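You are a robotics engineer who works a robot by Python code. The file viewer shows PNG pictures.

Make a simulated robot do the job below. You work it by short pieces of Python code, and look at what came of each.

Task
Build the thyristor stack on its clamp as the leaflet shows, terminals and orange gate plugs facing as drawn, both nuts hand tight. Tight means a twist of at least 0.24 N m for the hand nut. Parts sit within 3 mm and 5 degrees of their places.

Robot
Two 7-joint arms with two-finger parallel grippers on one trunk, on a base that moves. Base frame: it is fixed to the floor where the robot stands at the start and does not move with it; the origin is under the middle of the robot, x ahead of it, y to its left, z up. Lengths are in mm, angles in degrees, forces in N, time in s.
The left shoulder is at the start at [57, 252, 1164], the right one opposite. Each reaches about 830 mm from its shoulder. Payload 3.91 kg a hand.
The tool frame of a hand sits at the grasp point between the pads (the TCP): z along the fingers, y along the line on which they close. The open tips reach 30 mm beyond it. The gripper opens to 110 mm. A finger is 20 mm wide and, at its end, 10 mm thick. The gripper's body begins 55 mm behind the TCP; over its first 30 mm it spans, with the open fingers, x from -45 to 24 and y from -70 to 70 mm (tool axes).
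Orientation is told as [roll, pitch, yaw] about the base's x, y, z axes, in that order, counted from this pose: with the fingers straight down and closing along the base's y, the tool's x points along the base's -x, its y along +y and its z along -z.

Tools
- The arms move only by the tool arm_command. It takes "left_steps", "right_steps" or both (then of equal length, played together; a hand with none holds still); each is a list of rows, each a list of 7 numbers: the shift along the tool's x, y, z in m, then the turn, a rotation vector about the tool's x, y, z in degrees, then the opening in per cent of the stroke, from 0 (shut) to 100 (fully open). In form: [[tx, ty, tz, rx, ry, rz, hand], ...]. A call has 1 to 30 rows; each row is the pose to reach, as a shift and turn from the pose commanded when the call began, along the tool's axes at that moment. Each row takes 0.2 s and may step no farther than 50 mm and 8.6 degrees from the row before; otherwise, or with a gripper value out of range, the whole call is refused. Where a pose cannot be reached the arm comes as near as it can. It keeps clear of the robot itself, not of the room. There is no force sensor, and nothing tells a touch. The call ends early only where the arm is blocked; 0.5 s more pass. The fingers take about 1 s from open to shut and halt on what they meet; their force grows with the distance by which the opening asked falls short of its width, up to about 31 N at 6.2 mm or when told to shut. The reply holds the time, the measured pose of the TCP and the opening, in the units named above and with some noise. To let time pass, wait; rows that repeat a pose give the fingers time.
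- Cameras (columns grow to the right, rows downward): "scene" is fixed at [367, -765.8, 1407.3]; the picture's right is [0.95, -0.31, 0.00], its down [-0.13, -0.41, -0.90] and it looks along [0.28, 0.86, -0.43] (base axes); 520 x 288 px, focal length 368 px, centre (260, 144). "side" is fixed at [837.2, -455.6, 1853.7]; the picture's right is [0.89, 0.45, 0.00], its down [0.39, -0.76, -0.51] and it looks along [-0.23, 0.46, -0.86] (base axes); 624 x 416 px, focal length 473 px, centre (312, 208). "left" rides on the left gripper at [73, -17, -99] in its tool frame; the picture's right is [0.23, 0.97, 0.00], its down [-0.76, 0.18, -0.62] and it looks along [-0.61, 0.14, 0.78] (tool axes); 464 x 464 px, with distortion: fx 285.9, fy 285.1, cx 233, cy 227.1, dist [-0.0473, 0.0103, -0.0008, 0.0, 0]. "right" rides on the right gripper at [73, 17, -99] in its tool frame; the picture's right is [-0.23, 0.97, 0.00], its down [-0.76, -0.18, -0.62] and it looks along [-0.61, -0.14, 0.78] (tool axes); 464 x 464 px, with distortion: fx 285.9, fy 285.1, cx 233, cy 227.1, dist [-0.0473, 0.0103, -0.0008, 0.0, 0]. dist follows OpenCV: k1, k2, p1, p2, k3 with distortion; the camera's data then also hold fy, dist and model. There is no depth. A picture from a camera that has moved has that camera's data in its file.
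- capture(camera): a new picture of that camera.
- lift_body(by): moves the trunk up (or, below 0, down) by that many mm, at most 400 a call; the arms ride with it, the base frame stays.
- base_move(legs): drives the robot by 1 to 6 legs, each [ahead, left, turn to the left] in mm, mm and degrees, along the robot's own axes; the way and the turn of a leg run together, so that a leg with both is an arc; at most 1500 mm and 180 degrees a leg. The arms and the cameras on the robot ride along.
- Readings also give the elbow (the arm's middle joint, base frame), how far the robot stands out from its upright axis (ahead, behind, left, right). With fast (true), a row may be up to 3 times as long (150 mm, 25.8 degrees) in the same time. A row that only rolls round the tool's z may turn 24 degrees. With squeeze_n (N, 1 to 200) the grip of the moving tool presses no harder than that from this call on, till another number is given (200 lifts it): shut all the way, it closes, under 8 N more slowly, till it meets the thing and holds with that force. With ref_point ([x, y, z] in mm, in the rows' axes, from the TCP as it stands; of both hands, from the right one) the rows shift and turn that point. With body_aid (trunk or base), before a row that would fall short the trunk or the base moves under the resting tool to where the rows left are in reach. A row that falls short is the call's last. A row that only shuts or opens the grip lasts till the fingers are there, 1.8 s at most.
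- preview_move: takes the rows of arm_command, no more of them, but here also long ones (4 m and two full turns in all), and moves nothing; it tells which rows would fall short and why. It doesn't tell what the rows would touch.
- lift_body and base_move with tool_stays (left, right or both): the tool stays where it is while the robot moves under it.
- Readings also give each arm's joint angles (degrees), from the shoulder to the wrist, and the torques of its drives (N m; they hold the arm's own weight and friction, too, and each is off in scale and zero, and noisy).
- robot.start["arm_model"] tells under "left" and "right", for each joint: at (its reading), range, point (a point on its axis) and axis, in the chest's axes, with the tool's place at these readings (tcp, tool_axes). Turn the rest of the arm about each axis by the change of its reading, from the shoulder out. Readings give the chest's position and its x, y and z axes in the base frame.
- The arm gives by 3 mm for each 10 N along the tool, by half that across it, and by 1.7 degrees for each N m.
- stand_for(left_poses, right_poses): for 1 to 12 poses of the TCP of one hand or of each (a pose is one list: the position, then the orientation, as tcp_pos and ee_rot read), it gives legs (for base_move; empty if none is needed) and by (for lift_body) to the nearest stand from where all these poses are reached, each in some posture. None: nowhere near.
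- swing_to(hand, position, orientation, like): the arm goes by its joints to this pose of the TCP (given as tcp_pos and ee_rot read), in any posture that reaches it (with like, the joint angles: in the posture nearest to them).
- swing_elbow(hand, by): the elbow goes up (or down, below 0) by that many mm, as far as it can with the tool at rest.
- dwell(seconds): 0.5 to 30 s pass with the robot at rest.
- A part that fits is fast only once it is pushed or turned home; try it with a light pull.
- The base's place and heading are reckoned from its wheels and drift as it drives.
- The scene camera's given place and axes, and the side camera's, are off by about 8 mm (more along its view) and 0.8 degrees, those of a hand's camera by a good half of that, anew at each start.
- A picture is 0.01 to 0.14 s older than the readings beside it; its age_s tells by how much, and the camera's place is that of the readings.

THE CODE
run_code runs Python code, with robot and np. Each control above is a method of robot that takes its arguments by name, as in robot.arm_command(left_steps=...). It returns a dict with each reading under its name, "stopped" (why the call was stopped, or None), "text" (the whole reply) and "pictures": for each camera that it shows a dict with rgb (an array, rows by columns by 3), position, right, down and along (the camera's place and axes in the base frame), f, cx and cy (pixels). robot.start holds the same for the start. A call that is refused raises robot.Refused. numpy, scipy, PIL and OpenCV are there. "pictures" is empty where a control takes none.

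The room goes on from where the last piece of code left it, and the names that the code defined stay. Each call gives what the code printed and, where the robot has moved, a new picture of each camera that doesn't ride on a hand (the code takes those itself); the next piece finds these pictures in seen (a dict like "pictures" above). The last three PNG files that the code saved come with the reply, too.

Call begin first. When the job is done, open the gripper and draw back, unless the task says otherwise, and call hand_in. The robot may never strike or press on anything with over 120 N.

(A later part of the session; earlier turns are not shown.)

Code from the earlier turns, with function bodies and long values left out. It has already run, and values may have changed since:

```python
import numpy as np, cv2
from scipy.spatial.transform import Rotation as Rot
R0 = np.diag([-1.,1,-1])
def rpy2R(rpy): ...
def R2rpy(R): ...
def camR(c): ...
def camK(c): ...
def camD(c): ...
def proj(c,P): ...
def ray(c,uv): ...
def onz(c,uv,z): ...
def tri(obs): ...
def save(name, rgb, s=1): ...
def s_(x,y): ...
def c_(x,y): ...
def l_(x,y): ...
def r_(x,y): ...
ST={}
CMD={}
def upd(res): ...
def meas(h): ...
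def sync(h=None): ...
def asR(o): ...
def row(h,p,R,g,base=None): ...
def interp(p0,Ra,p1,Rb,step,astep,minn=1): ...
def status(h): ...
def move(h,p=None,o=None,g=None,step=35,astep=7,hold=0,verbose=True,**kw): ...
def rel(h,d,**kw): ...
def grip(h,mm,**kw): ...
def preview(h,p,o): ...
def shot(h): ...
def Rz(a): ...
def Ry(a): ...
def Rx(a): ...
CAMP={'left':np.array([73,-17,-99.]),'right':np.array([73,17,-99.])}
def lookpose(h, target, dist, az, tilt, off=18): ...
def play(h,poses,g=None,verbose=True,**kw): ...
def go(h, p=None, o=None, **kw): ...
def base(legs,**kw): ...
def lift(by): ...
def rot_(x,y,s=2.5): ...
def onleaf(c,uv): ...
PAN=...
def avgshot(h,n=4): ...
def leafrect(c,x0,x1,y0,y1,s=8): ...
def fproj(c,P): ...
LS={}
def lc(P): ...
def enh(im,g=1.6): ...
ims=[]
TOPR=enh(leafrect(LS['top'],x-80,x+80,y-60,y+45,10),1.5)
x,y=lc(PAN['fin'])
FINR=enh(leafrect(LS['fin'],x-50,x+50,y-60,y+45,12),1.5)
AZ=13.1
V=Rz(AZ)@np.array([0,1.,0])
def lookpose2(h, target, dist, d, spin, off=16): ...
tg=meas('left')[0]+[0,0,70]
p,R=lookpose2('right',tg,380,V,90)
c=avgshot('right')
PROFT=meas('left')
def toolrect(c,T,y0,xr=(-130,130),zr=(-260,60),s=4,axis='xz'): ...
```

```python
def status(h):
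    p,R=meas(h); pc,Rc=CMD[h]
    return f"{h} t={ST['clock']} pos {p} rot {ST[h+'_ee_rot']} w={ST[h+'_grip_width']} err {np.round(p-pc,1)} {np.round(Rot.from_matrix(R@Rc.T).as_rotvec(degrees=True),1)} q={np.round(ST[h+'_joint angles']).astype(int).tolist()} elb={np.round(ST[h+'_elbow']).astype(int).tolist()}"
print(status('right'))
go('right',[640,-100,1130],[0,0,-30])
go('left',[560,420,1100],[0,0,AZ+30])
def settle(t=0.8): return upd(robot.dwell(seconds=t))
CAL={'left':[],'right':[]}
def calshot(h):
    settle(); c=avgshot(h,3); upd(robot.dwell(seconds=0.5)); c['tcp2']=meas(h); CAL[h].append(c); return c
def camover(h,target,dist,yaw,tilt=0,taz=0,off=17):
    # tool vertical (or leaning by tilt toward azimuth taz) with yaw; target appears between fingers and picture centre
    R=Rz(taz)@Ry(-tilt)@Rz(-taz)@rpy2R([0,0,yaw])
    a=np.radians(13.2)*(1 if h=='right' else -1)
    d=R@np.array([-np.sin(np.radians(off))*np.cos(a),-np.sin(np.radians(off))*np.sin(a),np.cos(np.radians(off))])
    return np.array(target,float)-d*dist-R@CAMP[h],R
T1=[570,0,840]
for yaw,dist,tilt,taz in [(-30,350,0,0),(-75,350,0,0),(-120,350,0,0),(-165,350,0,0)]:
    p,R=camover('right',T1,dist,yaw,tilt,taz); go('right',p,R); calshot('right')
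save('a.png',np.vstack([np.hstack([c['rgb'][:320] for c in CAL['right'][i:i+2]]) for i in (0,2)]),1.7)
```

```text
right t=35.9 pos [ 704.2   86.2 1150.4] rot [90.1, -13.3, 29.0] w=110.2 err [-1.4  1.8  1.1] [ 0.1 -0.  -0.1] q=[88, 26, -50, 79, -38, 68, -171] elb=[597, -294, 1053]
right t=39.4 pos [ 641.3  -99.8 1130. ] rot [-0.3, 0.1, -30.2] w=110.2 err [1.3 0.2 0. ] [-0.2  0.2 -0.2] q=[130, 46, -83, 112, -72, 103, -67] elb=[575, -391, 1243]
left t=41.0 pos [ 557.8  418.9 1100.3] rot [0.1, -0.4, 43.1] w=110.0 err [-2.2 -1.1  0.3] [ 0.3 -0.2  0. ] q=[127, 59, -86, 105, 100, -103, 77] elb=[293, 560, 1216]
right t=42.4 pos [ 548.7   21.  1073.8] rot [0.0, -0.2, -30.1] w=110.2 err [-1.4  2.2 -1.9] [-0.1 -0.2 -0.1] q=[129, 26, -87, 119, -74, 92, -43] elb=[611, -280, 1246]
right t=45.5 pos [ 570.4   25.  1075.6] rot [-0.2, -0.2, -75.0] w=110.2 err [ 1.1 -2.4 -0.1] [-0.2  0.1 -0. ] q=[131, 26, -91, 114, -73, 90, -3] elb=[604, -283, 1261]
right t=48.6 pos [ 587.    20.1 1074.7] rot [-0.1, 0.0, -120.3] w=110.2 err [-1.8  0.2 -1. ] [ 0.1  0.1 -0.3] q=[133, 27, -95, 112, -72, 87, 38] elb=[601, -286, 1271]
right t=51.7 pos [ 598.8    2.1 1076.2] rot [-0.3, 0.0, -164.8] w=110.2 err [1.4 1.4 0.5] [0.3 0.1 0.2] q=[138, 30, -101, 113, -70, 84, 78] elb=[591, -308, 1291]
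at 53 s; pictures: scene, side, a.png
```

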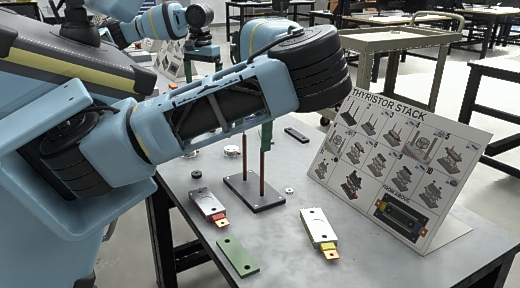

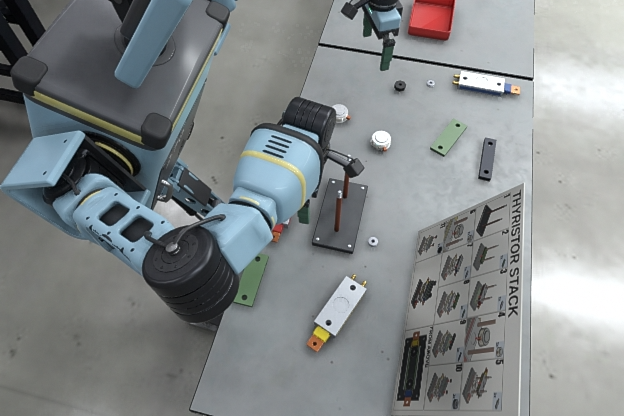

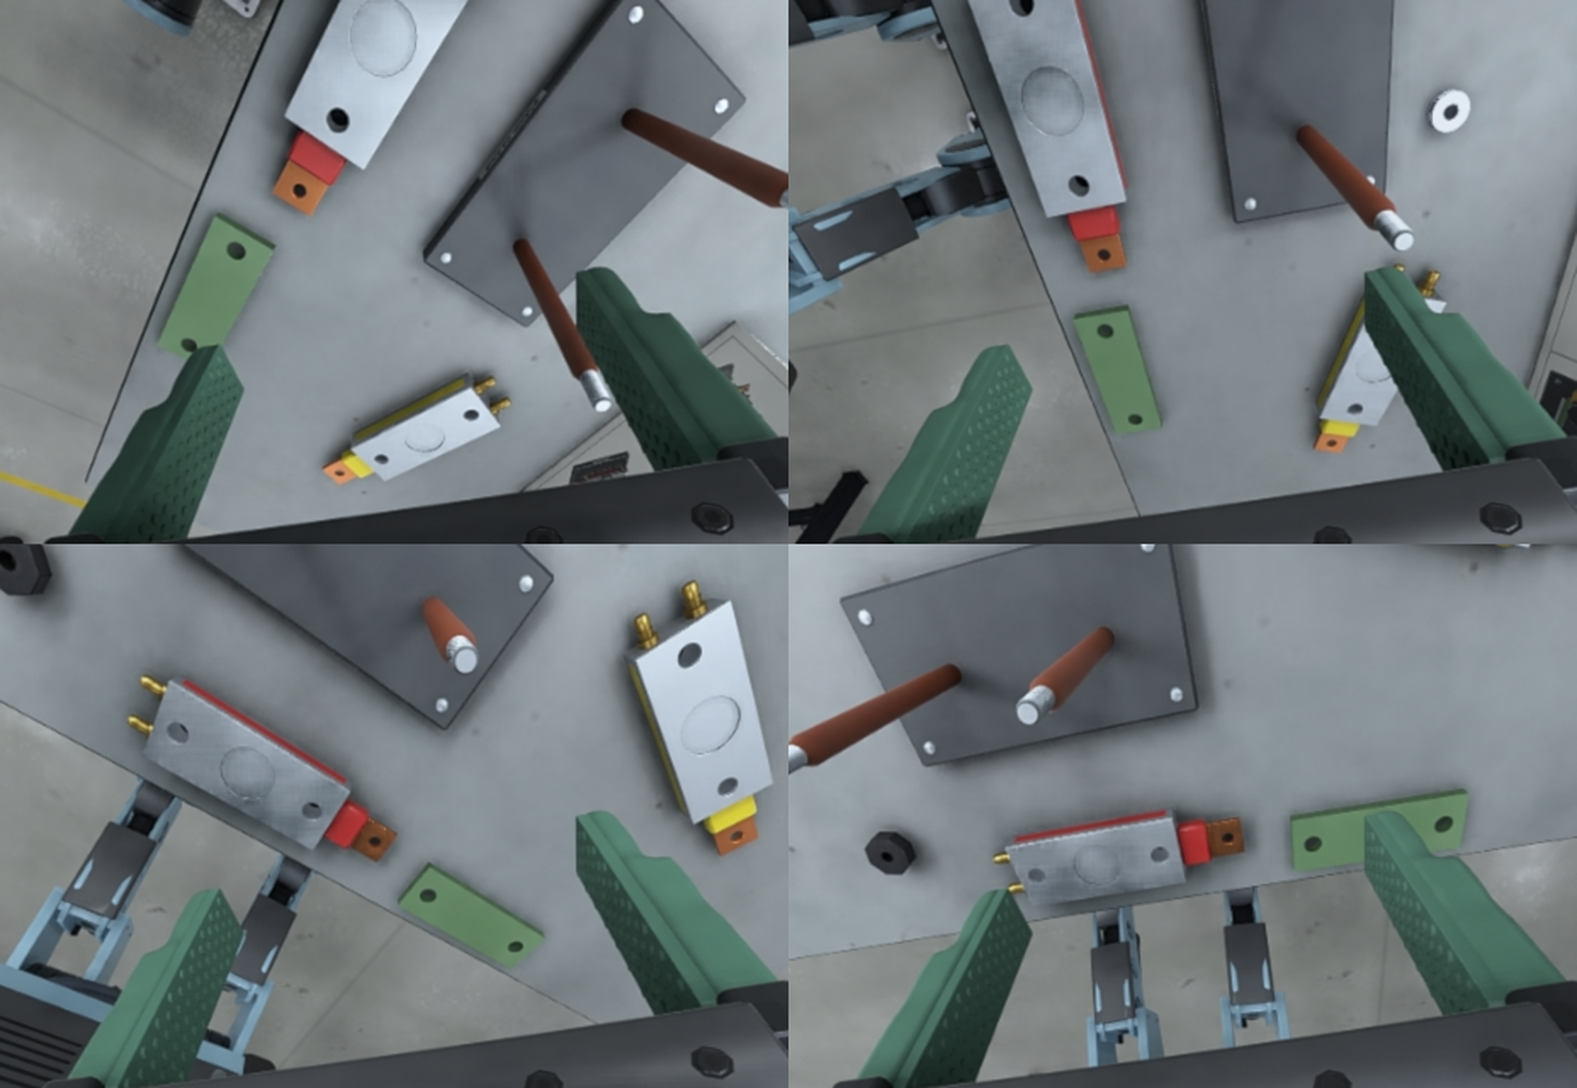

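```python
for tg,yaw,dist,tilt,taz in [([600,20,840],-210,370,0,0),([600,20,840],-255,370,0,0),([620,60,860],-170,380,25,100),([620,60,860],-77,400,30,103),([620,60,860],-10,380,20,60)]:
    p,R=camover('right',tg,dist,yaw,tilt,taz); print(p,R2rpy(R)); go('right',p,R); calshot('right')
go('right',[600,-170,1080],[0,0,-30])
for tg,yaw,dist,tilt,taz in [([540,-110,840],-30,230,0,0),([540,-110,840],-130,230,0,0),([700,-110,840],-77,230,0,0),([690,-110,840],-170,250,10,13)]:
    p,R=camover('right',tg,dist,yaw,tilt,taz); print(p,R2rpy(R)); go('right',p,R); calshot('right')
def sheet(cs,n=3,s=1.15,h=320):
    ims=[c['rgb'][:h] for c in cs]
    while len(ims)%n: ims.append(np.zeros_like(ims[0]))
    return np.vstack([np.hstack(ims[i:i+n]) for i in range(0,len(ims),n)])
save('a.png',sheet(CAL['right'][4:]),1.15)
```

```text
[ 624.14   -2.83 1094.83] [  0.   0. 150.]
right t=54.8 pos [ 623.1   -4.9 1095.3] rot [0.2, -0.2, 149.9] w=110.2 err [-1.  -2.1  0.5] [-0.1  0.3 -0.1] q=[143, 30, -105, 108, -65, 83, 117] elb=[580, -307, 1312]
[ 600.92  -13.21 1094.83] [  0.   0. 105.]
right t=57.9 pos [ 599.1  -14.6 1094.2] rot [-0.1, -0.1, 104.8] w=110.2 err [-1.8 -1.4 -0.6] [ 0.1 -0.1 -0.2] q=[150, 30, -111, 114, -62, 78, 164] elb=[565, -313, 1339]
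[ 675.35  -51.41 1096.09] [ -25.    0. -170.]
right t=62.2 pos [ 675.3  -51.2 1097.4] rot [-25.0, 0.0, -170.0] w=110.2 err [-0.1  0.2  1.3] [-0.  0. -0.] q=[131, 49, -95, 107, -64, 72, 60] elb=[563, -410, 1241]
[ 653.39  -41.47 1125.97] [  0.  30. -77.]
right t=66.7 pos [ 654.1  -41.1 1126.6] rot [0.0, 29.8, -76.8] w=110.2 err [0.7 0.4 0.6] [-0.2 -0.   0.2] q=[122, 50, -81, 109, -65, 77, -29] elb=[568, -410, 1216]
[ 541.73   -3.75 1107.03] [ 18.88  -6.72 -11.12]
right t=71.3 pos [ 541.8   -2.7 1105.2] rot [18.9, -6.6, -11.2] w=110.2 err [ 0.1  1.  -1.8] [ 0.   0.1 -0.1] q=[129, 39, -82, 134, -84, 81, -59] elb=[590, -356, 1250]
right t=75.0 pos [ 600.8 -169.5 1080.5] rot [0.0, -0.2, -30.1] w=110.2 err [0.8 0.5 0.5] [-0.1 -0.2 -0.1] q=[126, 61, -86, 128, -75, 98, -69] elb=[527, -465, 1220]
[ 545.7  -115.19  960.95] [  0.   0. -30.]
right t=76.5 pos [ 545.5 -115.2  963. ] rot [0.0, -0.2, -30.1] w=110.2 err [-0.2 -0.   2. ] [-0.1 -0.2 -0.1] q=[115, 52, -96, 138, -93, 86, -51] elb=[563, -423, 1174]
[ 533.9  -114.71  960.95] [   0.    0. -130.]
right t=81.2 pos [ 531.5 -115.9  959.9] rot [-0.1, 0.1, -129.6] w=110.2 err [-2.4 -1.2 -1.1] [0.1 0.  0.4] q=[111, 52, -94, 140, -95, 87, 51] elb=[562, -425, 1166]
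[ 700.09 -117.71  960.95] [  0.   0. -77.]
right t=84.5 pos [ 701.1 -118.3  958.4] rot [0.0, 0.1, -77.2] w=110.2 err [ 1.  -0.6 -2.6] [ 0.1  0.  -0.2] q=[112, 48, -94, 106, -92, 86, -31] elb=[576, -397, 1173]
[ 664.46 -115.48  977.63] [  -0.53    9.99 -170.05]
right t=88.9 pos [ 665.5 -115.7  979.4] rot [-0.4, 9.8, -169.9] w=110.2 err [ 1.  -0.2  1.8] [-0.2  0.2  0.1] q=[114, 53, -92, 122, -100, 85, 73] elb=[563, -426, 1175]
at 90 s; pictures: scene, side, a.png
```

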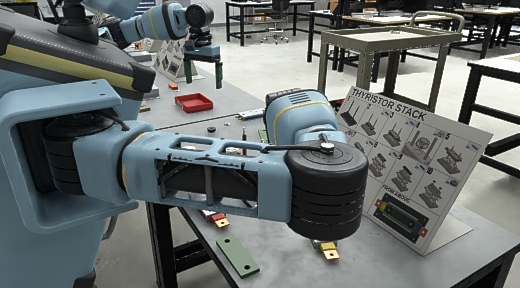

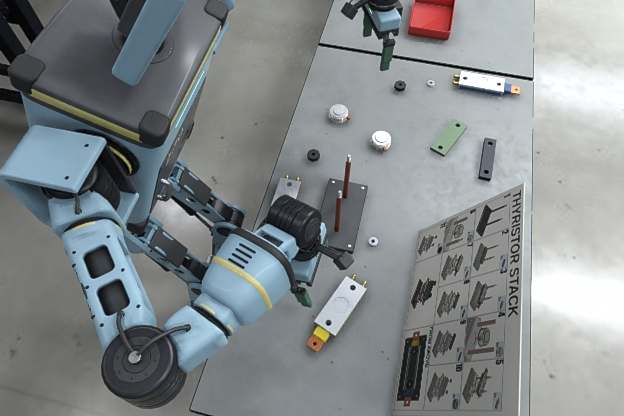

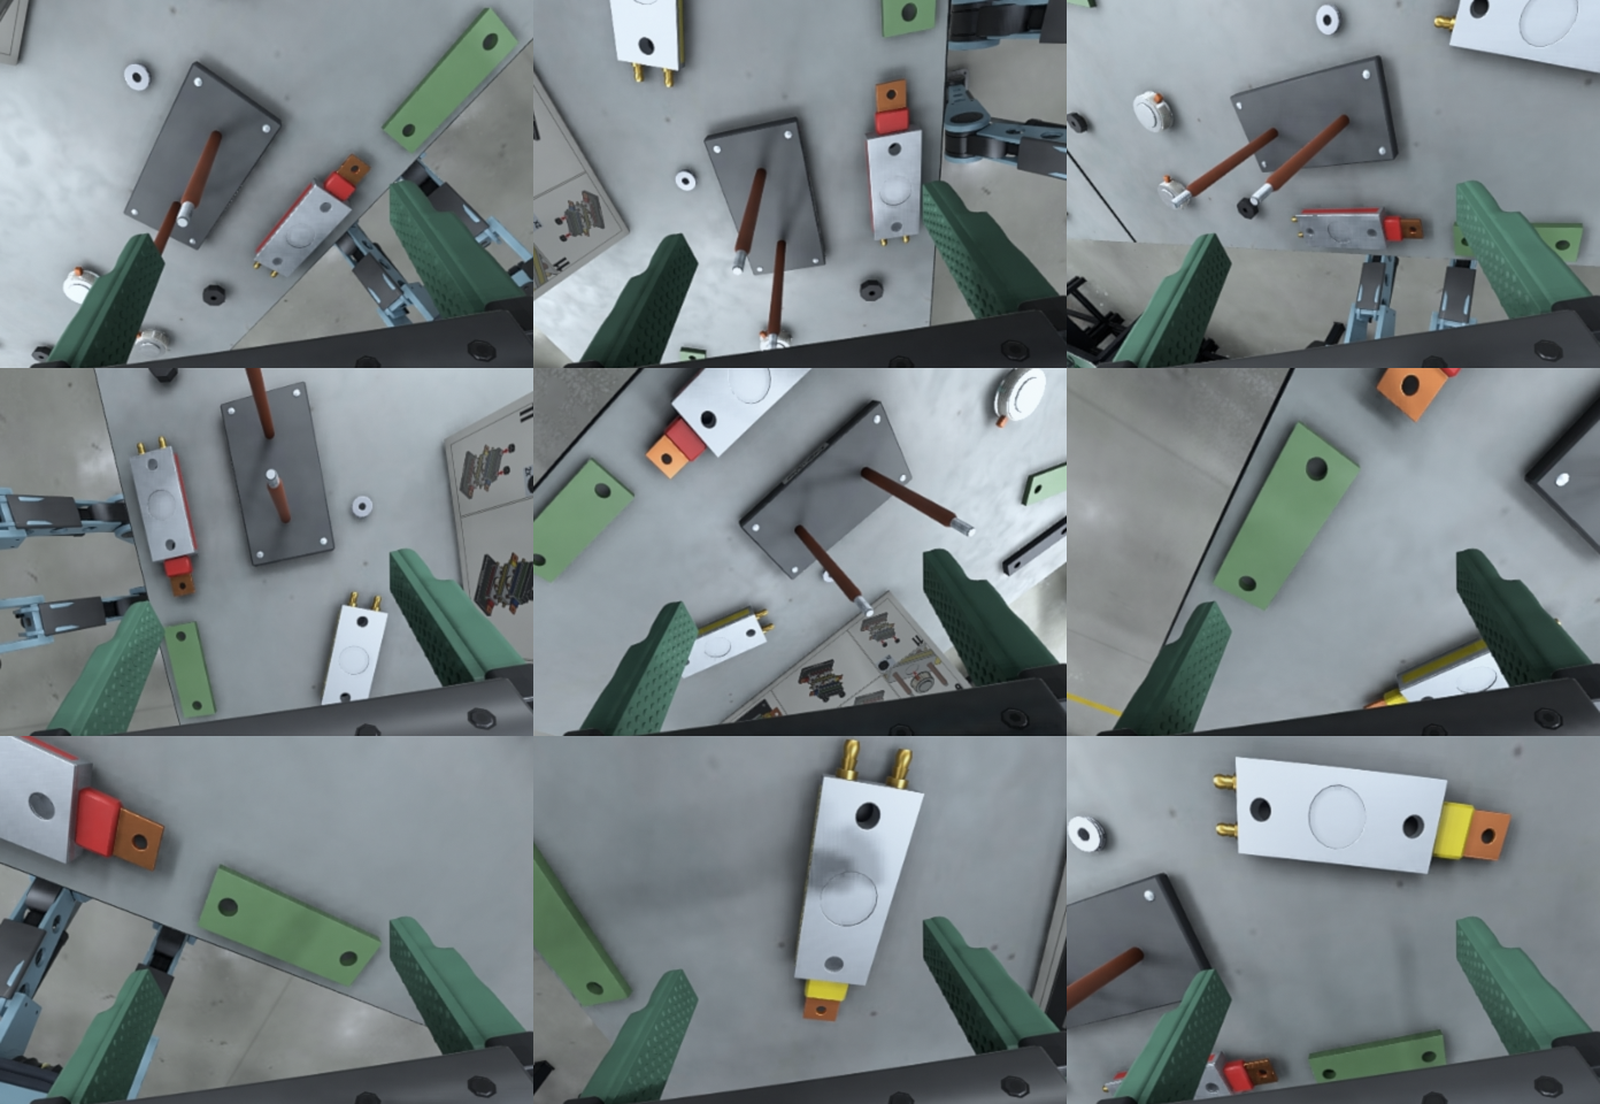

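```python
go('right',[660,-140,1080],[0,0,-130]); go('right',[640,-300,1080],[0,0,-77])
go('left',[560,330,1100],[0,0,43])
for tg,yaw,dist,tilt,taz in [([560,130,840],30,360,0,0),([560,130,840],80,360,0,0),([600,130,840],135,360,0,0),([600,130,840],190,360,0,0),([620,150,840],245,360,0,0),([620,100,860],190,380,25,-77),([620,100,860],103,400,30,-77),([620,100,860],35,380,20,-30)]:
    p,R=camover('left',tg,dist,yaw,tilt,taz); print(p,R2rpy(R)); go('left',p,R); calshot('left')
save('a.png',sheet(CAL['left']),1.15)
```

```text
right t=91.9 pos [ 658.5 -138.8 1081.5] rot [-0.3, 0.2, -130.2] w=110.2 err [-1.5  1.2  1.5] [ 0.3  0.1 -0.2] q=[122, 53, -85, 114, -79, 99, 26] elb=[560, -426, 1218]
right t=94.0 pos [ 639.4 -302.2 1078.6] rot [0.2, -0.1, -77.1] w=110.2 err [-0.6 -2.2 -1.4] [-0.1 -0.2 -0.1] q=[118, 80, -79, 120, -81, 104, -48] elb=[448, -531, 1190]
left t=95.0 pos [ 560.6  329.6 1100.6] rot [0.1, 0.0, 43.0] w=110.0 err [ 0.6 -0.4  0.6] [ 0.1  0.1 -0. ] q=[125, 50, -85, 110, 102, -100, 92] elb=[335, 536, 1228]
[ 537.99  109.17 1085.27] [ 0.  0. 30.]
left t=96.9 pos [ 539.6  109.1 1081.8] rot [-0.3, 0.1, 29.9] w=110.0 err [ 1.6 -0.1 -3.5] [-0.3 -0.1 -0.1] q=[126, 19, -86, 112, 104, -93, 110] elb=[456, 407, 1250]
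[ 561.81   99.75 1085.27] [ 0.  0. 80.]
left t=100.2 pos [ 562.3   99.1 1090.3] rot [0.2, -0.2, 80.3] w=110.0 err [ 0.5 -0.7  5. ] [0.2 0.2 0.3] q=[131, 16, -90, 106, 107, -90, 156] elb=[460, 388, 1267]
[ 625.81  114.13 1085.27] [  0.   0. 135.]
left t=103.5 pos [ 624.4  115.1 1084.8] rot [0.0, 0.2, 135.2] w=110.0 err [-1.4  1.  -0.5] [-0.1 -0.1  0.2] q=[163, -3, -138, 93, 152, -57, 173] elb=[400, 269, 1415]
[ 627.8   142.05 1085.27] [   0.    0. -170.]
TEXT: ['left hand out of reach, approached as far as the arm can: row 2 (row 2: joint 3, 5, 7 at its end (1 is at the shoulder); short by 3.0 mm and 6.0 degrees)']
STOPPED/SHORT None
left t=105.7 pos [ 625.9  117.6 1085. ] rot [0.0, -0.1, 142.3] w=110.0 err [ -1.9 -24.4  -0.3] [  0.    0.1 -47.7] q=[167, -7, -144, 92, 161, -56, 173] elb=[391, 250, 1425]
Traceback (most recent call last):
  File "code18", line 5, in <module>
    p,R=camover('left',tg,dist,yaw,tilt,taz); print(p,R2rpy(R)); go('left',p,R); calshot('left')
                                                                 ~~^^^^^^^^^^^^
RuntimeError: move stopped
at 106 s; pictures: scene, side
```

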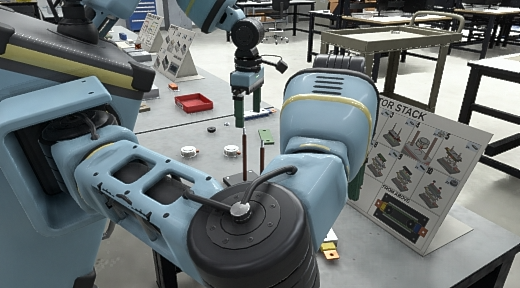

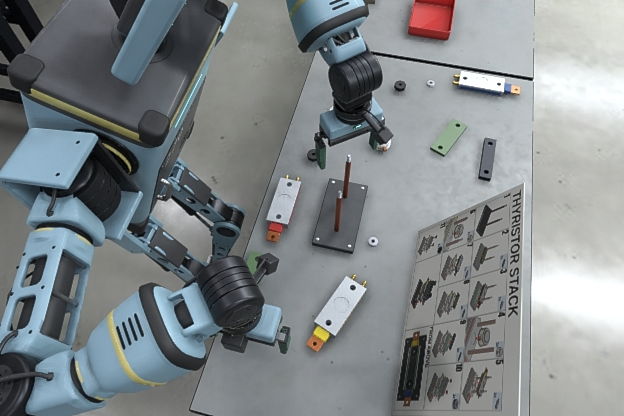

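```python
go('left',[560,330,1130],[0,0,60])
res=upd(robot.swing_to(hand='left',position=[560,330,1130],orientation=[0,0,60],like=[128,48,-86,112,-76,100,-70])); sync(); print(res['stopped']); print(status('left'))
```

```text
left t=108.5 pos [ 557.1  330.8 1127.8] rot [-0.2, 0.1, 60.1] w=110.0 err [-2.9  0.8 -2.2] [-0.2 -0.1  0.1] q=[151, 47, -114, 109, 116, -87, 102] elb=[311, 517, 1318]
None
left t=114.8 pos [ 559.5  330.6 1129.8] rot [0.0, 0.1, 59.9] w=110.0 err [0. 0. 0.] [0. 0. 0.] q=[128, 49, -83, 108, -75, 104, -72] elb=[340, 531, 1235]
at 115 s; pictures: scene, side
```

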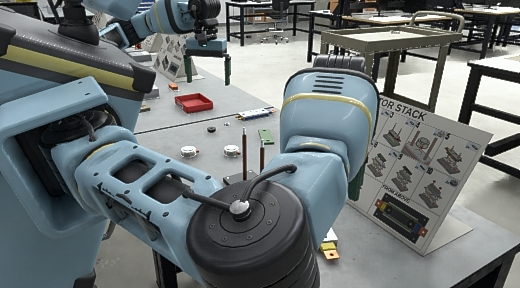

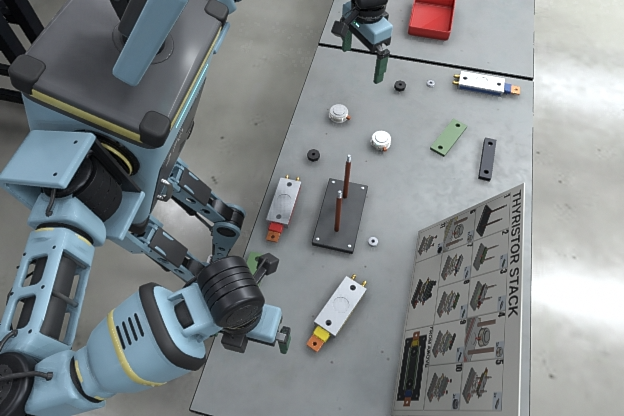

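```python
for tg,yaw,dist,tilt,taz in [([600,130,840],130,360,0,0),([600,130,840],190,360,0,0),([620,150,840],245,360,0,0),([620,100,860],190,380,25,-77),([620,100,860],103,400,30,-77),([620,100,860],35,380,20,-30),
   ([560,330,840],30,330,0,0),([560,330,840],150,260,0,0),([680,450,840],193,380,0,0),([740,520,840],60,380,15,30),([800,450,840],13,330,20,13)]:
    p,R=camover('left',tg,dist,yaw,tilt,taz); print(p,R2rpy(R)); go('left',p,R); calshot('left')
save('a.png',sheet(CAL['left'][:9]),1.15); save('b.png',sheet(CAL['left'][9:]),1.15)
```

```text
[ 624.33  111.94 1085.27] [  0.   0. 130.]
left t=117.5 pos [ 624.8  108.6 1085.2] rot [-0.3, -0.2, 130.1] w=110.0 err [ 0.5 -3.3 -0.1] [ 0.3 -0.1  0.1] q=[126, 13, -90, 92, -77, 93, 15] elb=[470, 375, 1253]
[ 627.8   142.05 1085.27] [   0.    0. -170.]
left t=120.9 pos [ 629.3  143.3 1086. ] rot [0.2, -0.4, -169.6] w=110.0 err [1.5 1.3 0.7] [-0.3  0.4  0.4] q=[130, 18, -95, 93, -73, 90, 71] elb=[453, 396, 1267]
[ 626.08  179.68 1085.27] [   0.    0. -115.]
left t=124.1 pos [ 626.   180.9 1086. ] rot [0.2, 0.2, -114.6] w=110.0 err [-0.1  1.2  0.7] [ 0.1 -0.3  0.4] q=[134, 23, -101, 96, -71, 86, 122] elb=[436, 425, 1288]
[ 628.18  222.63 1096.87] [  24.97    1.27 -169.72]
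left t=127.7 pos [ 628.8  222.4 1095.7] rot [25.0, 1.4, -169.6] w=110.0 err [ 0.6 -0.2 -1.2] [-0.  -0.1  0.1] q=[122, 41, -88, 101, -68, 75, 57] elb=[381, 502, 1225]
[ 605.53  205.83 1125.97] [  0.  30. 103.]
left t=132.0 pos [ 603.5  205.2 1126.2] rot [-0.1, 30.2, 102.5] w=110.0 err [-2.  -0.6  0.2] [-0.2 -0.1 -0.4] q=[118, 42, -76, 106, -69, 78, -25] elb=[377, 509, 1203]
[ 518.06  117.97 1105.96] [-18.26  -8.31  36.34]
left t=136.0 pos [ 517.3  117.7 1105.4] rot [-17.9, -8.4, 36.5] w=110.0 err [-0.8 -0.3 -0.6] [0.3 0.1 0.2] q=[125, 29, -80, 129, -89, 85, -56] elb=[425, 452, 1246]
[ 544.39  315.18 1056.58] [ 0.  0. 30.]
left t=139.0 pos [ 544.   317.1 1056.8] rot [-0.1, 0.2, 29.8] w=110.0 err [-0.4  1.9  0.2] [-0.2  0.1 -0.2] q=[119, 51, -85, 116, -82, 97, -98] elb=[335, 539, 1203]
[561.05 329.81 989.64] [  0.   0. 150.]
left t=144.3 pos [563.3 328.3 989.5] rot [-0.1, -0.3, 150.2] w=110.0 err [ 2.2 -1.5 -0.1] [0.2 0.2 0.2] q=[116, 51, -93, 113, -88, 89, 19] elb=[342, 539, 1185]
[ 712.38  466.07 1104.4 ] [   0.    0. -167.]
left t=147.7 pos [ 711.6  466.9 1106.6] rot [0.4, -0.1, -167.0] w=110.0 err [-0.8  0.8  2.2] [-0.4  0.   0. ] q=[125, 34, -90, 54, -85, 101, 20] elb=[410, 478, 1235]
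[ 671.18  451.59 1088.59] [ -7.63 -12.95  60.87]
left t=153.4 pos [ 671.3  452.  1087.1] rot [-7.6, -13.1, 61.1] w=110.0 err [ 0.1  0.4 -1.5] [ 0.1 -0.   0.2] q=[125, 49, -91, 88, -95, 90, -95] elb=[342, 536, 1220]
[ 709.79  424.01 1036.36] [  0. -20.  13.]
left t=156.6 pos [ 708.9  425.4 1035.1] rot [0.2, -20.2, 12.8] w=110.0 err [-0.9  1.4 -1.3] [ 0.2 -0.2 -0.1] q=[119, 46, -93, 88, -99, 77, -138] elb=[360, 523, 1199]
at 158 s; pictures: scene, side, a.png, b.png
```

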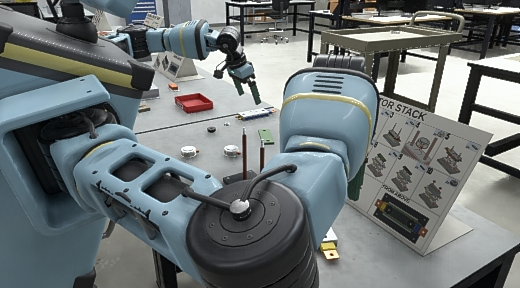

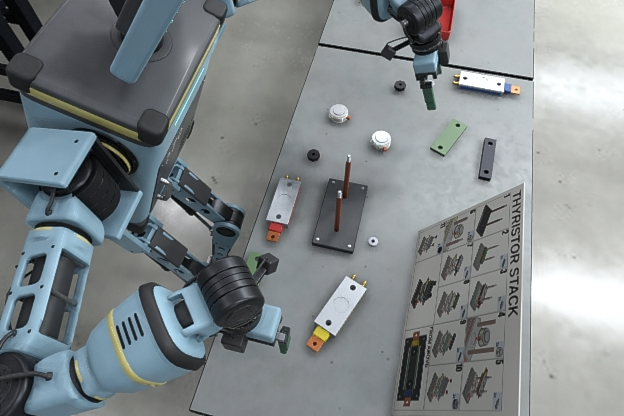

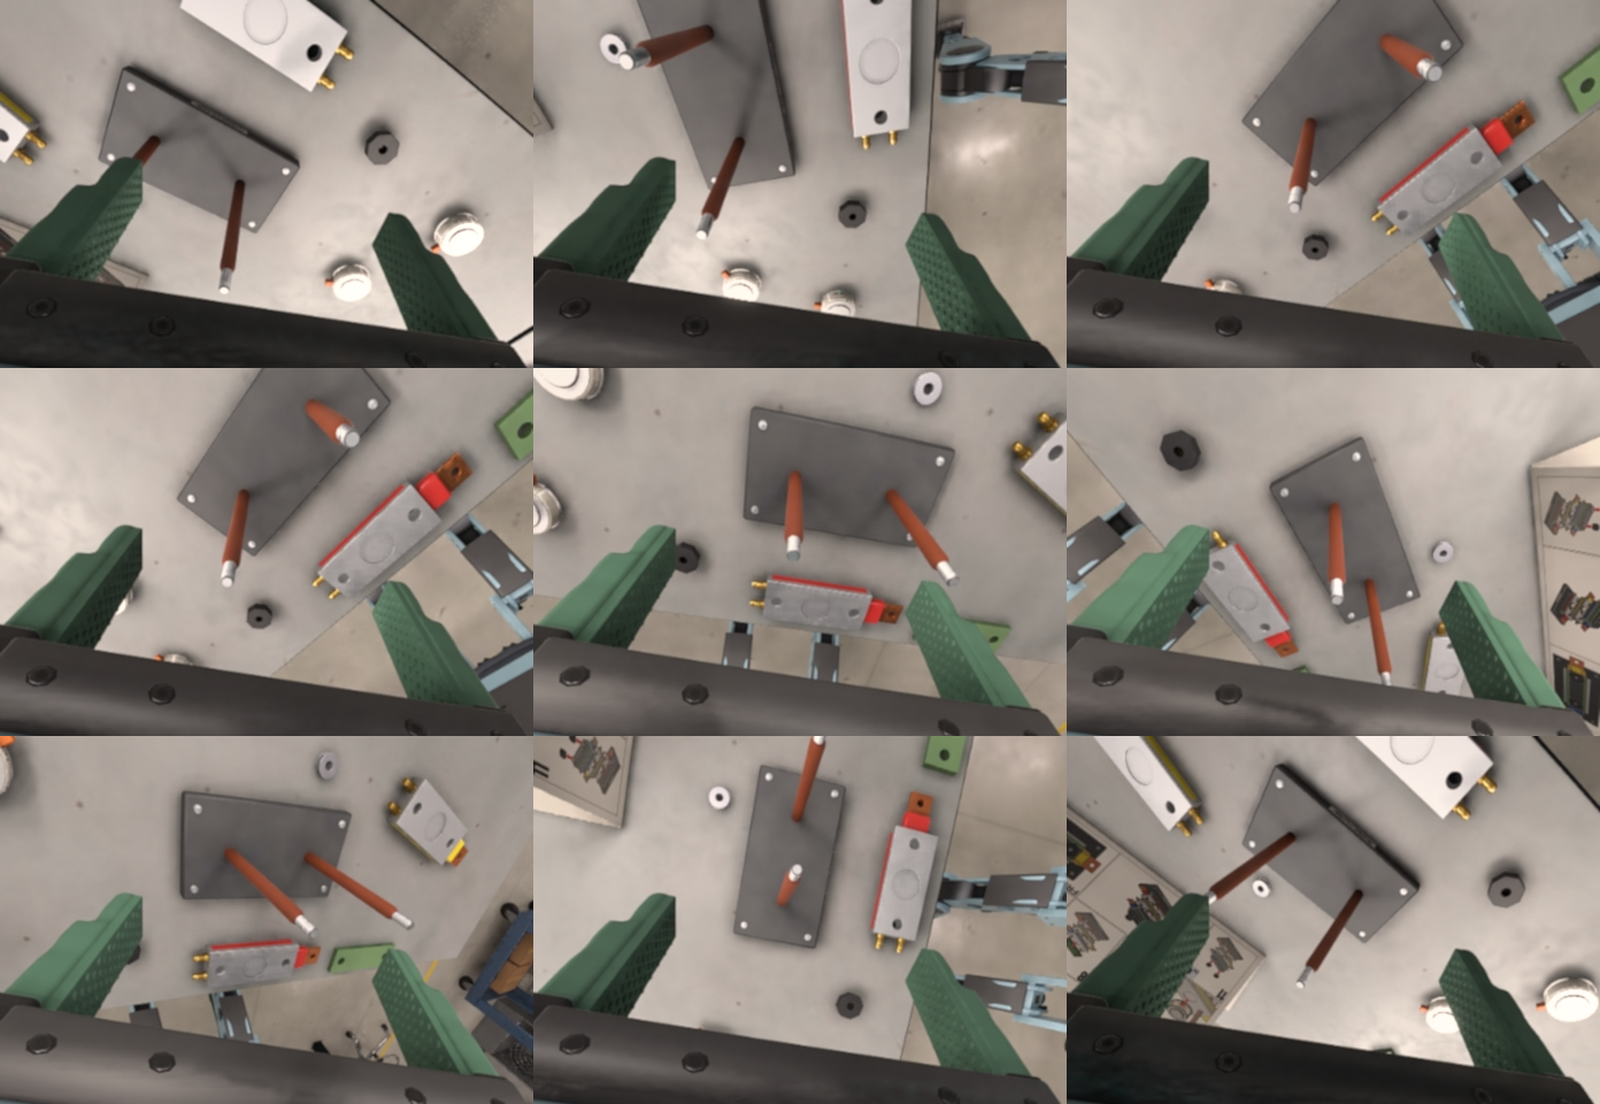

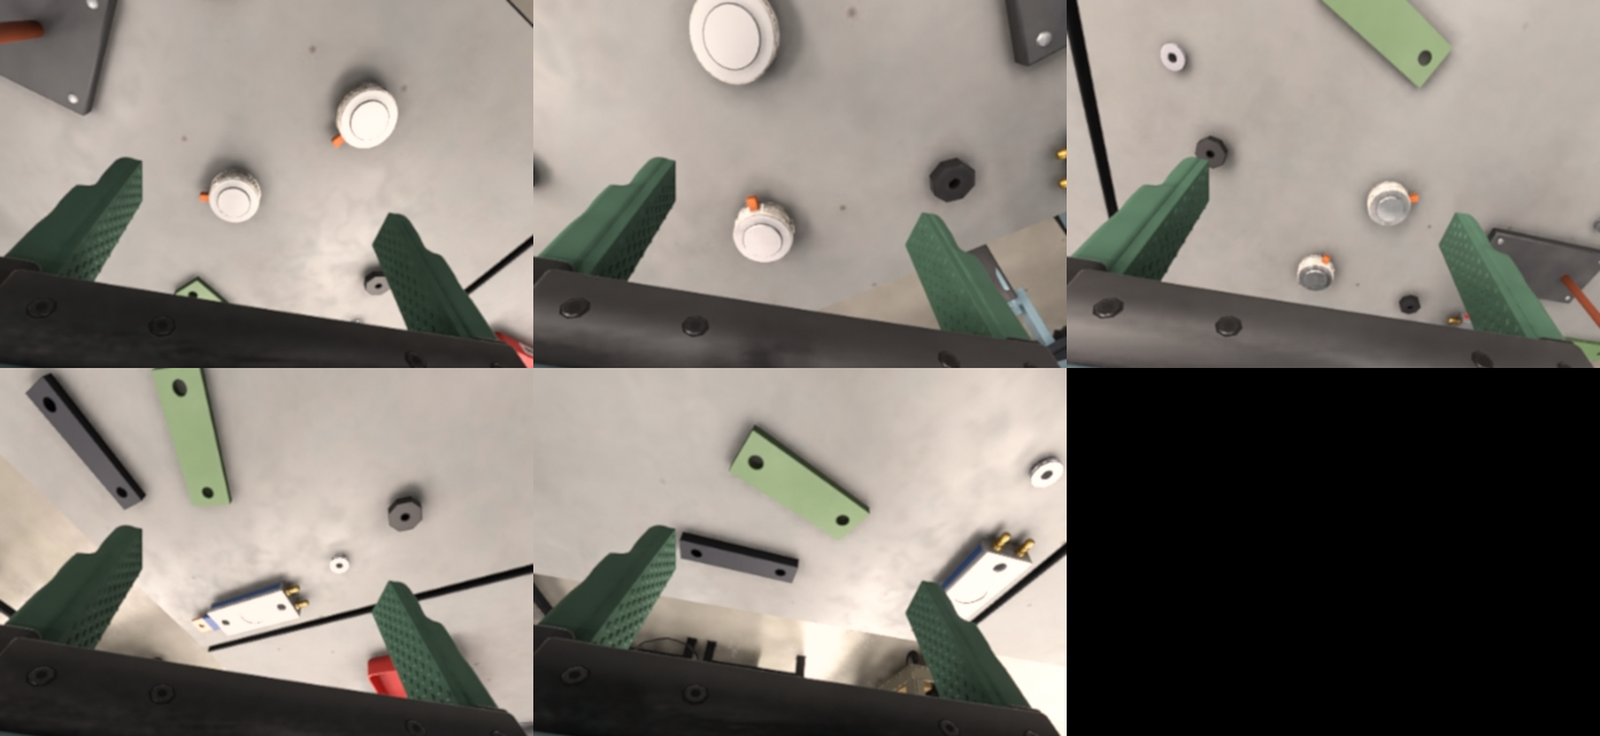

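```python
from scipy.optimize import least_squares
from scipy import ndimage as ndi
RC=[dict(r2=(338,120),rt=(299,190),g1=(236,250),sFL=(636,14),sBL=(721,106),sFR=(446,257),sBR=(527,311),y1=(471,414),y2=(381,459),tR=(601,405)),
dict(r2=(1078,185),rt=(1104,255),g1=(1105,331),g2=(1135,419),sFR=(1250,203),w1=(1450,111),tR=(1403,241),y2=(1355,408)),
dict(r1=(178,732),r2=(312,810),rt=(374,841),g1=(428,895),g2=(515,946),sFR=(442,705),sBR=(527,583),tR=(465,659),y1=(689,654),y2=(728,786)),
dict(sBL=(865,617),sFL=(929,748),sFR=(1176,694),tR=(1029,712),r1=(1036,875),r2=(1159,854),rt=(1227,837),g1=(1312,844),g2=(1444,824)),
dict(sBR=(198,82),sFR=(266,128),sBL=(135,211),sFL=(192,241),tR=(184,221),w1=(137,77),g1=(408,130),g2=(489,41),r2=(325,206),r1=(275,259)),
dict(y1=(646,45),sBR=(717,148),sFR=(788,134),sBL=(759,269),sFL=(816,257),w1=(685,181),tR=(738,270),r2=(894,149),r1=(895,227),rt=(891,94),g1=(909,12)),
dict(w1=(1327,19),sBR=(1366,74),sFR=(1382,151),sBL=(1238,105),sFL=(1264,163),tR=(1255,200)),
dict(sFL=(231,410),sBL=(296,392),sFR=(259,555),sBR=(324,541),tR=(271,475),w1=(362,506),r1=(152,464),r2=(170,544),g1=(180,636),g2=(197,705),y1=(362,621)),
dict(r2=(708,418),rt=(667,458),g1=(602,490),sFL=(872,419),sBL=(903,478),sFR=(756,527),sBR=(793,569),tL=(970,531),tR=(870,611)),
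dict(g1=(1316,468),g2=(1247,583),rt=(1410,385),sFR=(1562,479)),
dict(r2=(41,805),rt=(140,841),g1=(227,907),g2=(348,958)),
dict(y1=(867,815),y2=(834,963),g2=(595,988)),
dict(y1=(1260,809),y2=(1413,826),sBR=(1149,896),g2=(1428,1056))]
LC=[dict(sFR=(130,87),sBR=(109,157),sFL=(286,171),sBL=(252,225),r1=(314,52),n1=(382,149),tL=(224,289)),
dict(w1=(613,48),sFL=(783,169),r1=(880,117),n1=(852,214),tL=(702,233),tR=(626,63)),
dict(sBL=(1257,121),sFL=(1313,174),sFR=(1446,44),tR=(1433,72),tL=(1295,207),r2=(1477,160),r1=(1403,215),g1=(1587,85)),
dict(sBL=(191,498),sFL=(250,544),sFR=(373,404),tR=(351,438),tL=(228,581),r2=(413,514),r1=(343,578),n1=(259,617)),
dict(sBL=(762,425),sFL=(754,509),sBR=(940,461),w1=(928,388),tL=(793,554),tR=(953,579),r1=(783,604),r2=(854,611)),
dict(sBL=(1356,456),sFL=(1284,492),sBR=(1409,594),sFR=(1351,616),w1=(1443,551),n1=(1181,451),tL=(1337,598)),
dict(sBL=(198,808),sFL=(192,888),sBR=(341,824),sFR=(324,888),w1=(327,765)),
dict(sBR=(768,776),sFR=(835,793),sBL=(744,924),sFL=(807,937),w1=(719,797),tL=(796,870),r1=(897,924),r2=(915,847),rt=(920,803),g1=(944,754)),
dict(sFR=(1278,784),sBR=(1252,838),sFL=(1403,891),sBL=(1363,933),r1=(1454,779),n1=(1505,891),w1=(1260,889),y1=(1170,807))]
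LC2=[dict(sFL=(92,4),sBL=(73,99),n2=(378,285)),dict(sBL=(1044,39),n1=(954,183)),dict(w2=(1172,57),n2=(1210,154),h1=(1425,58),sBL=(1500,241),sFL=(1567,298)),
dict(b1=(49,404),b2=(122,492),h1=(179,387),h2=(208,492),n2=(405,517),w2=(339,565),u1=(281,607),u2=(226,622)),dict(h1=(756,462),h2=(842,520),b1=(696,552),b2=(780,572),w2=(1046,474),u1=(1000,567))]
def unsheet(p,s): return np.array([((p[0]+.5)/s-.5)%464,((p[1]+.5)/s-.5)%320])
OBS=[]
for i,d in enumerate(RC):
    for k,p in d.items(): OBS.append([CAL['right'][i],k,unsheet(p,1.7 if i<4 else 1.15)])
for i,d in enumerate(LC+LC2):
    for k,p in d.items(): OBS.append([CAL['left'][i],k,unsheet(p,1.15)])
HE={'left':np.zeros(6),'right':np.zeros(6)}
def corr(c,he=None):
    # corrected camera; he = shift (camera axes, mm), turn (camera axes, deg)
    he=HE[c['cam']] if he is None else he
    M=camR(c); d=dict(c); d['position']=np.array(c['position'])+M.T@he[:3]
    M2=Rot.from_rotvec(he[3:6],degrees=True).as_matrix().T@M
    d['right'],d['down'],d['along']=M2; return d
def BA(OBS,posesig=None,freef=False):
    names=sorted({o[1] for o in OBS}); P0=[]
    for n in names: P0.append(tri([(corr(o[0]),o[2]) for o in OBS if o[1]==n])[0])
    cams={o[0]['id']:o[0] for o in OBS}; ids=sorted(cams)
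    by={i:[o for o in OBS if o[0]['id']==i] for i in ids}
    x0=np.r_[HE['left'],HE['right'],np.ravel(P0),np.zeros(6*len(ids) if posesig else 0)]; n3=3*len(names)
    def f(x):
        P=dict(zip(names,x[12:12+n3].reshape(-1,3))); r=[]
        for j,i in enumerate(ids):
            c=cams[i]; he=x[:6] if c['cam']=='left' else x[6:12]
            if posesig: he=he+x[12+n3+6*j:12+n3+6*j+6]
            r.append((fproj(corr(c,he),np.array([P[o[1]] for o in by[i]]))-np.array([o[2] for o in by[i]])).ravel())
        if posesig: r.append((x[12+n3:].reshape(-1,6)/np.array([posesig[0]]*3+[posesig[1]]*3)).ravel()*0.3)
        return np.concatenate(r)
    s=least_squares(f,x0,loss='soft_l1',f_scale=0.5)
    return s.x,dict(zip(names,s.x[12:12+n3].reshape(-1,3))),f(s.x),ids,by
x,PT,res,ids,by=BA(OBS)
print(x[:6],x[6:12],np.sqrt(np.mean(res**2)))
HE['left']=x[:6].copy(); HE['right']=x[6:12].copy()
for k,v in PT.items(): print(k,v)
k=0
for i in ids:
    r=res[k:k+2*len(by[i])].reshape(-1,2); k+=2*len(by[i]); print(i,by[i][0][0]['cam'],r.mean(0),r.std(0))
```

```text
[-0.82  3.09 -0.25 -0.21  0.26  0.53] [ 0.36 -4.48 -7.21  0.11  0.02 -0.12] 8.55840075944383
b1 [909.13 376.6  853.48]
b2 [886.64 468.76 859.93]
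g1 [510.62 -98.31 848.08]
g2 [ 531.98 -191.3   849.53]
h1 [777.91 401.89 853.66]
h2 [790.89 491.85 859.88]
n1 [493.05 224.25 855.99]
n2 [602.8  560.47 859.67]
r1 [482.87 110.55 861.92]
r2 [502.69  17.35 858.79]
rt [514.72 -33.19 849.98]
sBL [649.24 186.09 857.53]
sBR [687.25  24.93 856.36]
sFL [576.09 169.84 856.43]
sFR [613.03   7.65 856.85]
tL [ 620.68  143.58 1021.04]
tR [ 642.29   50.6  1021.11]
u1 [760.4  662.7  863.85]
u2 [1018.96  917.62  631.62]
w1 [730.    66.35 846.67]
w2 [676.64 615.99 850.35]
y1 [737.55 -66.38 859.86]
y2 [ 724.29 -162.12  860.01]
9 right [-0.61 -0.36] [0.32 0.58]
10 right [ 0.11 -0.06] [0.09 0.42]
11 right [0.12 0.26] [0.33 0.26]
12 right [ 0.19 -1.45] [0.44 0.46]
13 right [-0.31 -0.73] [0.7  0.67]
14 right [-0.85  0.55] [0.68 1.05]
15 right [0.71 0.58] [0.36 0.41]
16 right [ 0.25 -0.26] [0.3  0.31]
17 right [0.85 0.86] [1.67 0.43]
18 right [ 1.03 -0.88] [0.63 0.19]
19 right [-0.62  1.19] [0.45 0.29]
20 right [0.82 0.96] [0.47 0.16]
21 right [0.03 0.16] [0.2  0.36]
22 left [ 0.36 -1.02] [0.36 0.5 ]
23 left [-0.14  0.19] [0.34 0.89]
24 left [0.52 0.64] [0.55 1.07]
25 left [-0.19  0.24] [0.64 0.34]
26 left [-1.13  0.47] [1.8  0.88]
27 left [ 0.   -0.63] [0.82 0.52]
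28 left [-0.25  1.42] [0.57 0.64]
29 left [-0.   -0.08] [0.33 0.74]
30 left [0.19 0.14] [0.6  1.68]
31 left [-0.5   0.62] [0.7  1.18]
32 left [ -6.53 -72.95] [ 6.68 70.65]
33 left [-15.9   -3.09] [32.4   5.86]
34 left [ 0.03 -0.11] [0.16 0.24]
35 left [0.03 0.03] [0.25 0.09]
at 158 s; pictures: none, as the robot has not moved
```

```python
def refine(c,uv,P,rad,up=6,bright=None):
    dist=np.linalg.norm(P-c['position']); 
    ring=fproj(corr(c),P+rad*np.c_[np.cos(np.linspace(0,2*np.pi,24,endpoint=False)),np.sin(np.linspace(0,2*np.pi,24,endpoint=False)),np.zeros(24)])
    ring=ring-ring.mean(0)
    rp=np.abs(ring).max()
    W=int(rp*1.5+3)
    uv=np.array(uv,float)
    if uv[0]<rp+1 or uv[1]<rp+1 or uv[0]>462-rp: return None
    img=c['rgb'].astype(np.float32)
    def samp(pts): return cv2.remap(img,pts[...,0].astype(np.float32),pts[...,1].astype(np.float32),cv2.INTER_CUBIC,borderMode=cv2.BORDER_REPLICATE)
    nrm=ring/np.linalg.norm(ring,axis=1,keepdims=True)
    best=None
    for span,st in ((2.0,0.25),(0.3,0.05)):
        g=np.arange(-span,span+1e-6,st); D=np.stack(np.meshgrid(g,g),-1).reshape(-1,1,2)
        a=samp(uv+D+ring+0.7*nrm); b=samp(uv+D+ring-0.7*nrm)
        sc=np.sqrt(np.linalg.norm(a-b,axis=2)+1).sum(1)
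        uv=uv+D[np.argmax(sc),0]
    return uv
RAD=dict(s=3.6,g=6.8,h=6.8,r=6.8,y=6.8,u=6.8,b=6.8,w=4.3,n=3.8,t=3.4)
O2=[];tiles=[]
for c,k,uv in OBS:
    if k=='u2' or (c['id']==32 and k in('sFL',)) : continue
    if np.linalg.norm(fproj(corr(c),PT[k])[0]-uv)>8: print('drop',c['id'],k,uv,fproj(corr(c),PT[k])[0]); continue
    r=refine(c,uv,PT[k],4.3 if k=='rt' else RAD[k[0]])
    if r is None: continue
    O2.append([c,k,r])
    M=np.array([[1/4,0,r[0]-12],[0,1/4,r[1]-12]]); t=cv2.warpAffine(c['rgb'],M,(96,96),flags=cv2.INTER_CUBIC|cv2.WARP_INVERSE_MAP)
    cv2.drawMarker(t,(48,48),(0,255,255),cv2.MARKER_CROSS,8,1); cv2.putText(t,f"{c['id']}{k}",(0,10),0,0.4,(255,255,0)); tiles.append(t)
while len(tiles)%16: tiles.append(tiles[0]*0)
save('a.png',np.vstack([np.hstack(tiles[i:i+16]) for i in range(0,len(tiles),16)]))
cnt={k:sum(o[1]==k for o in O2) for k in PT}; O2=[o for o in O2 if cnt[o[1]]>1]
x,PT2,res,ids,by=BA(O2); print(x[:6],x[6:12],np.sqrt(np.mean(res**2)))
x,PT2,res,ids,by=BA(O2,posesig=(0.7,0.15)); print(x[:6],x[6:12],np.sqrt(np.mean(res[:2*len(O2)]**2)))
for j,i in enumerate(ids): print(i,x[12+3*len(PT2)+6*j:][:6])
for k,v in PT2.items(): print(k,v)
```

```text
drop 32 sBL [443.76  33.85] [ 430.55 -109.75]
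drop 33 sFL [434.54 259.07] [353.86 244.26]
[-0.25  3.94 -0.43 -0.12  0.15  0.47] [ 0.27 -3.91 -6.72  0.24 -0.   -0.08] 0.6956059427373786
[-0.2   3.55 -1.79 -0.22  0.15  0.43] [ 0.37 -3.66 -6.87  0.23  0.01 -0.1 ] 0.3565193460998641
9 [-0.04 -0.21  0.5  -0.01 -0.1  -0.08]
10 [-0.13  0.59 -0.01  0.03  0.01  0.01]
11 [ 0.56  0.61  0.13  0.05 -0.   -0.  ]
12 [ 0.25 -0.51 -0.04  0.15  0.    0.08]
13 [-0.11 -1.42  0.35  0.02 -0.   -0.02]
14 [-1.16  0.44 -1.05 -0.01 -0.01 -0.01]
15 [ 0.3  -0.35  0.43 -0.09  0.05 -0.03]
16 [ 0.05  0.14 -0.8  -0.02  0.03  0.01]
17 [ 0.03  0.11  0.8  -0.07 -0.    0.16]
18 [ 0.26 -0.45 -0.47  0.08  0.03 -0.02]
19 [-0.38  0.28 -0.25 -0.04 -0.11  0.03]
20 [ 0.19  0.47 -0.04 -0.1   0.07 -0.04]
21 [-0.1  -0.11  0.21  0.02  0.03 -0.07]
22 [ 0.44 -0.63 -0.07  0.1   0.01  0.  ]
23 [ 0.03 -0.    0.67  0.04  0.04 -0.07]
24 [ 0.8   1.06  0.93  0.07 -0.04  0.05]
25 [-0.21  0.33  0.29  0.02  0.08 -0.01]
26 [-0.02  0.38 -0.45 -0.09 -0.07 -0.01]
27 [-0.03 -0.39 -1.11 -0.02 -0.03 -0.  ]
28 [-0.19  0.69 -0.34 -0.19  0.02 -0.  ]
29 [ 0.   -0.35 -0.02 -0.02  0.03  0.03]
30 [ 0.01 -0.58  0.52  0.05 -0.03  0.04]
31 [ 0.07  0.24  0.14 -0.1   0.01  0.07]
32 [-0.44 -0.25  0.14  0.04 -0.11 -0.04]
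33 [-0.06 -0.21  0.03 -0.02  0.06  0.05]
34 [-0.01  0.03 -0.71  0.05  0.08 -0.09]
35 [-0.27 -0.1  -0.12  0.04 -0.06 -0.01]
b1 [909.01 375.68 855.41]
b2 [892.97 469.67 854.65]
g1 [511.   -98.1  849.42]
g2 [ 531.85 -191.98  849.19]
h1 [778.86 401.02 852.13]
h2 [796.08 494.75 851.91]
n1 [491.91 225.14 857.08]
n2 [602.19 560.73 858.7 ]
r1 [482.19 110.33 861.42]
r2 [503.41  16.98 860.84]
rt [514.85 -33.   852.05]
sBL [649.63 186.23 857.11]
sBR [687.25  24.7  856.57]
sFL [575.78 169.16 856.63]
sFR [613.2    7.51 856.73]
tL [ 620.71  143.36 1023.04]
tR [ 642.13   50.19 1022.97]
u1 [758.69 659.52 866.46]
w1 [729.92  65.85 848.14]
w2 [676.2  616.51 849.97]
y1 [737.31 -67.13 861.45]
y2 [ 723.95 -162.31  861.16]
at 158 s; pictures: a.png
```

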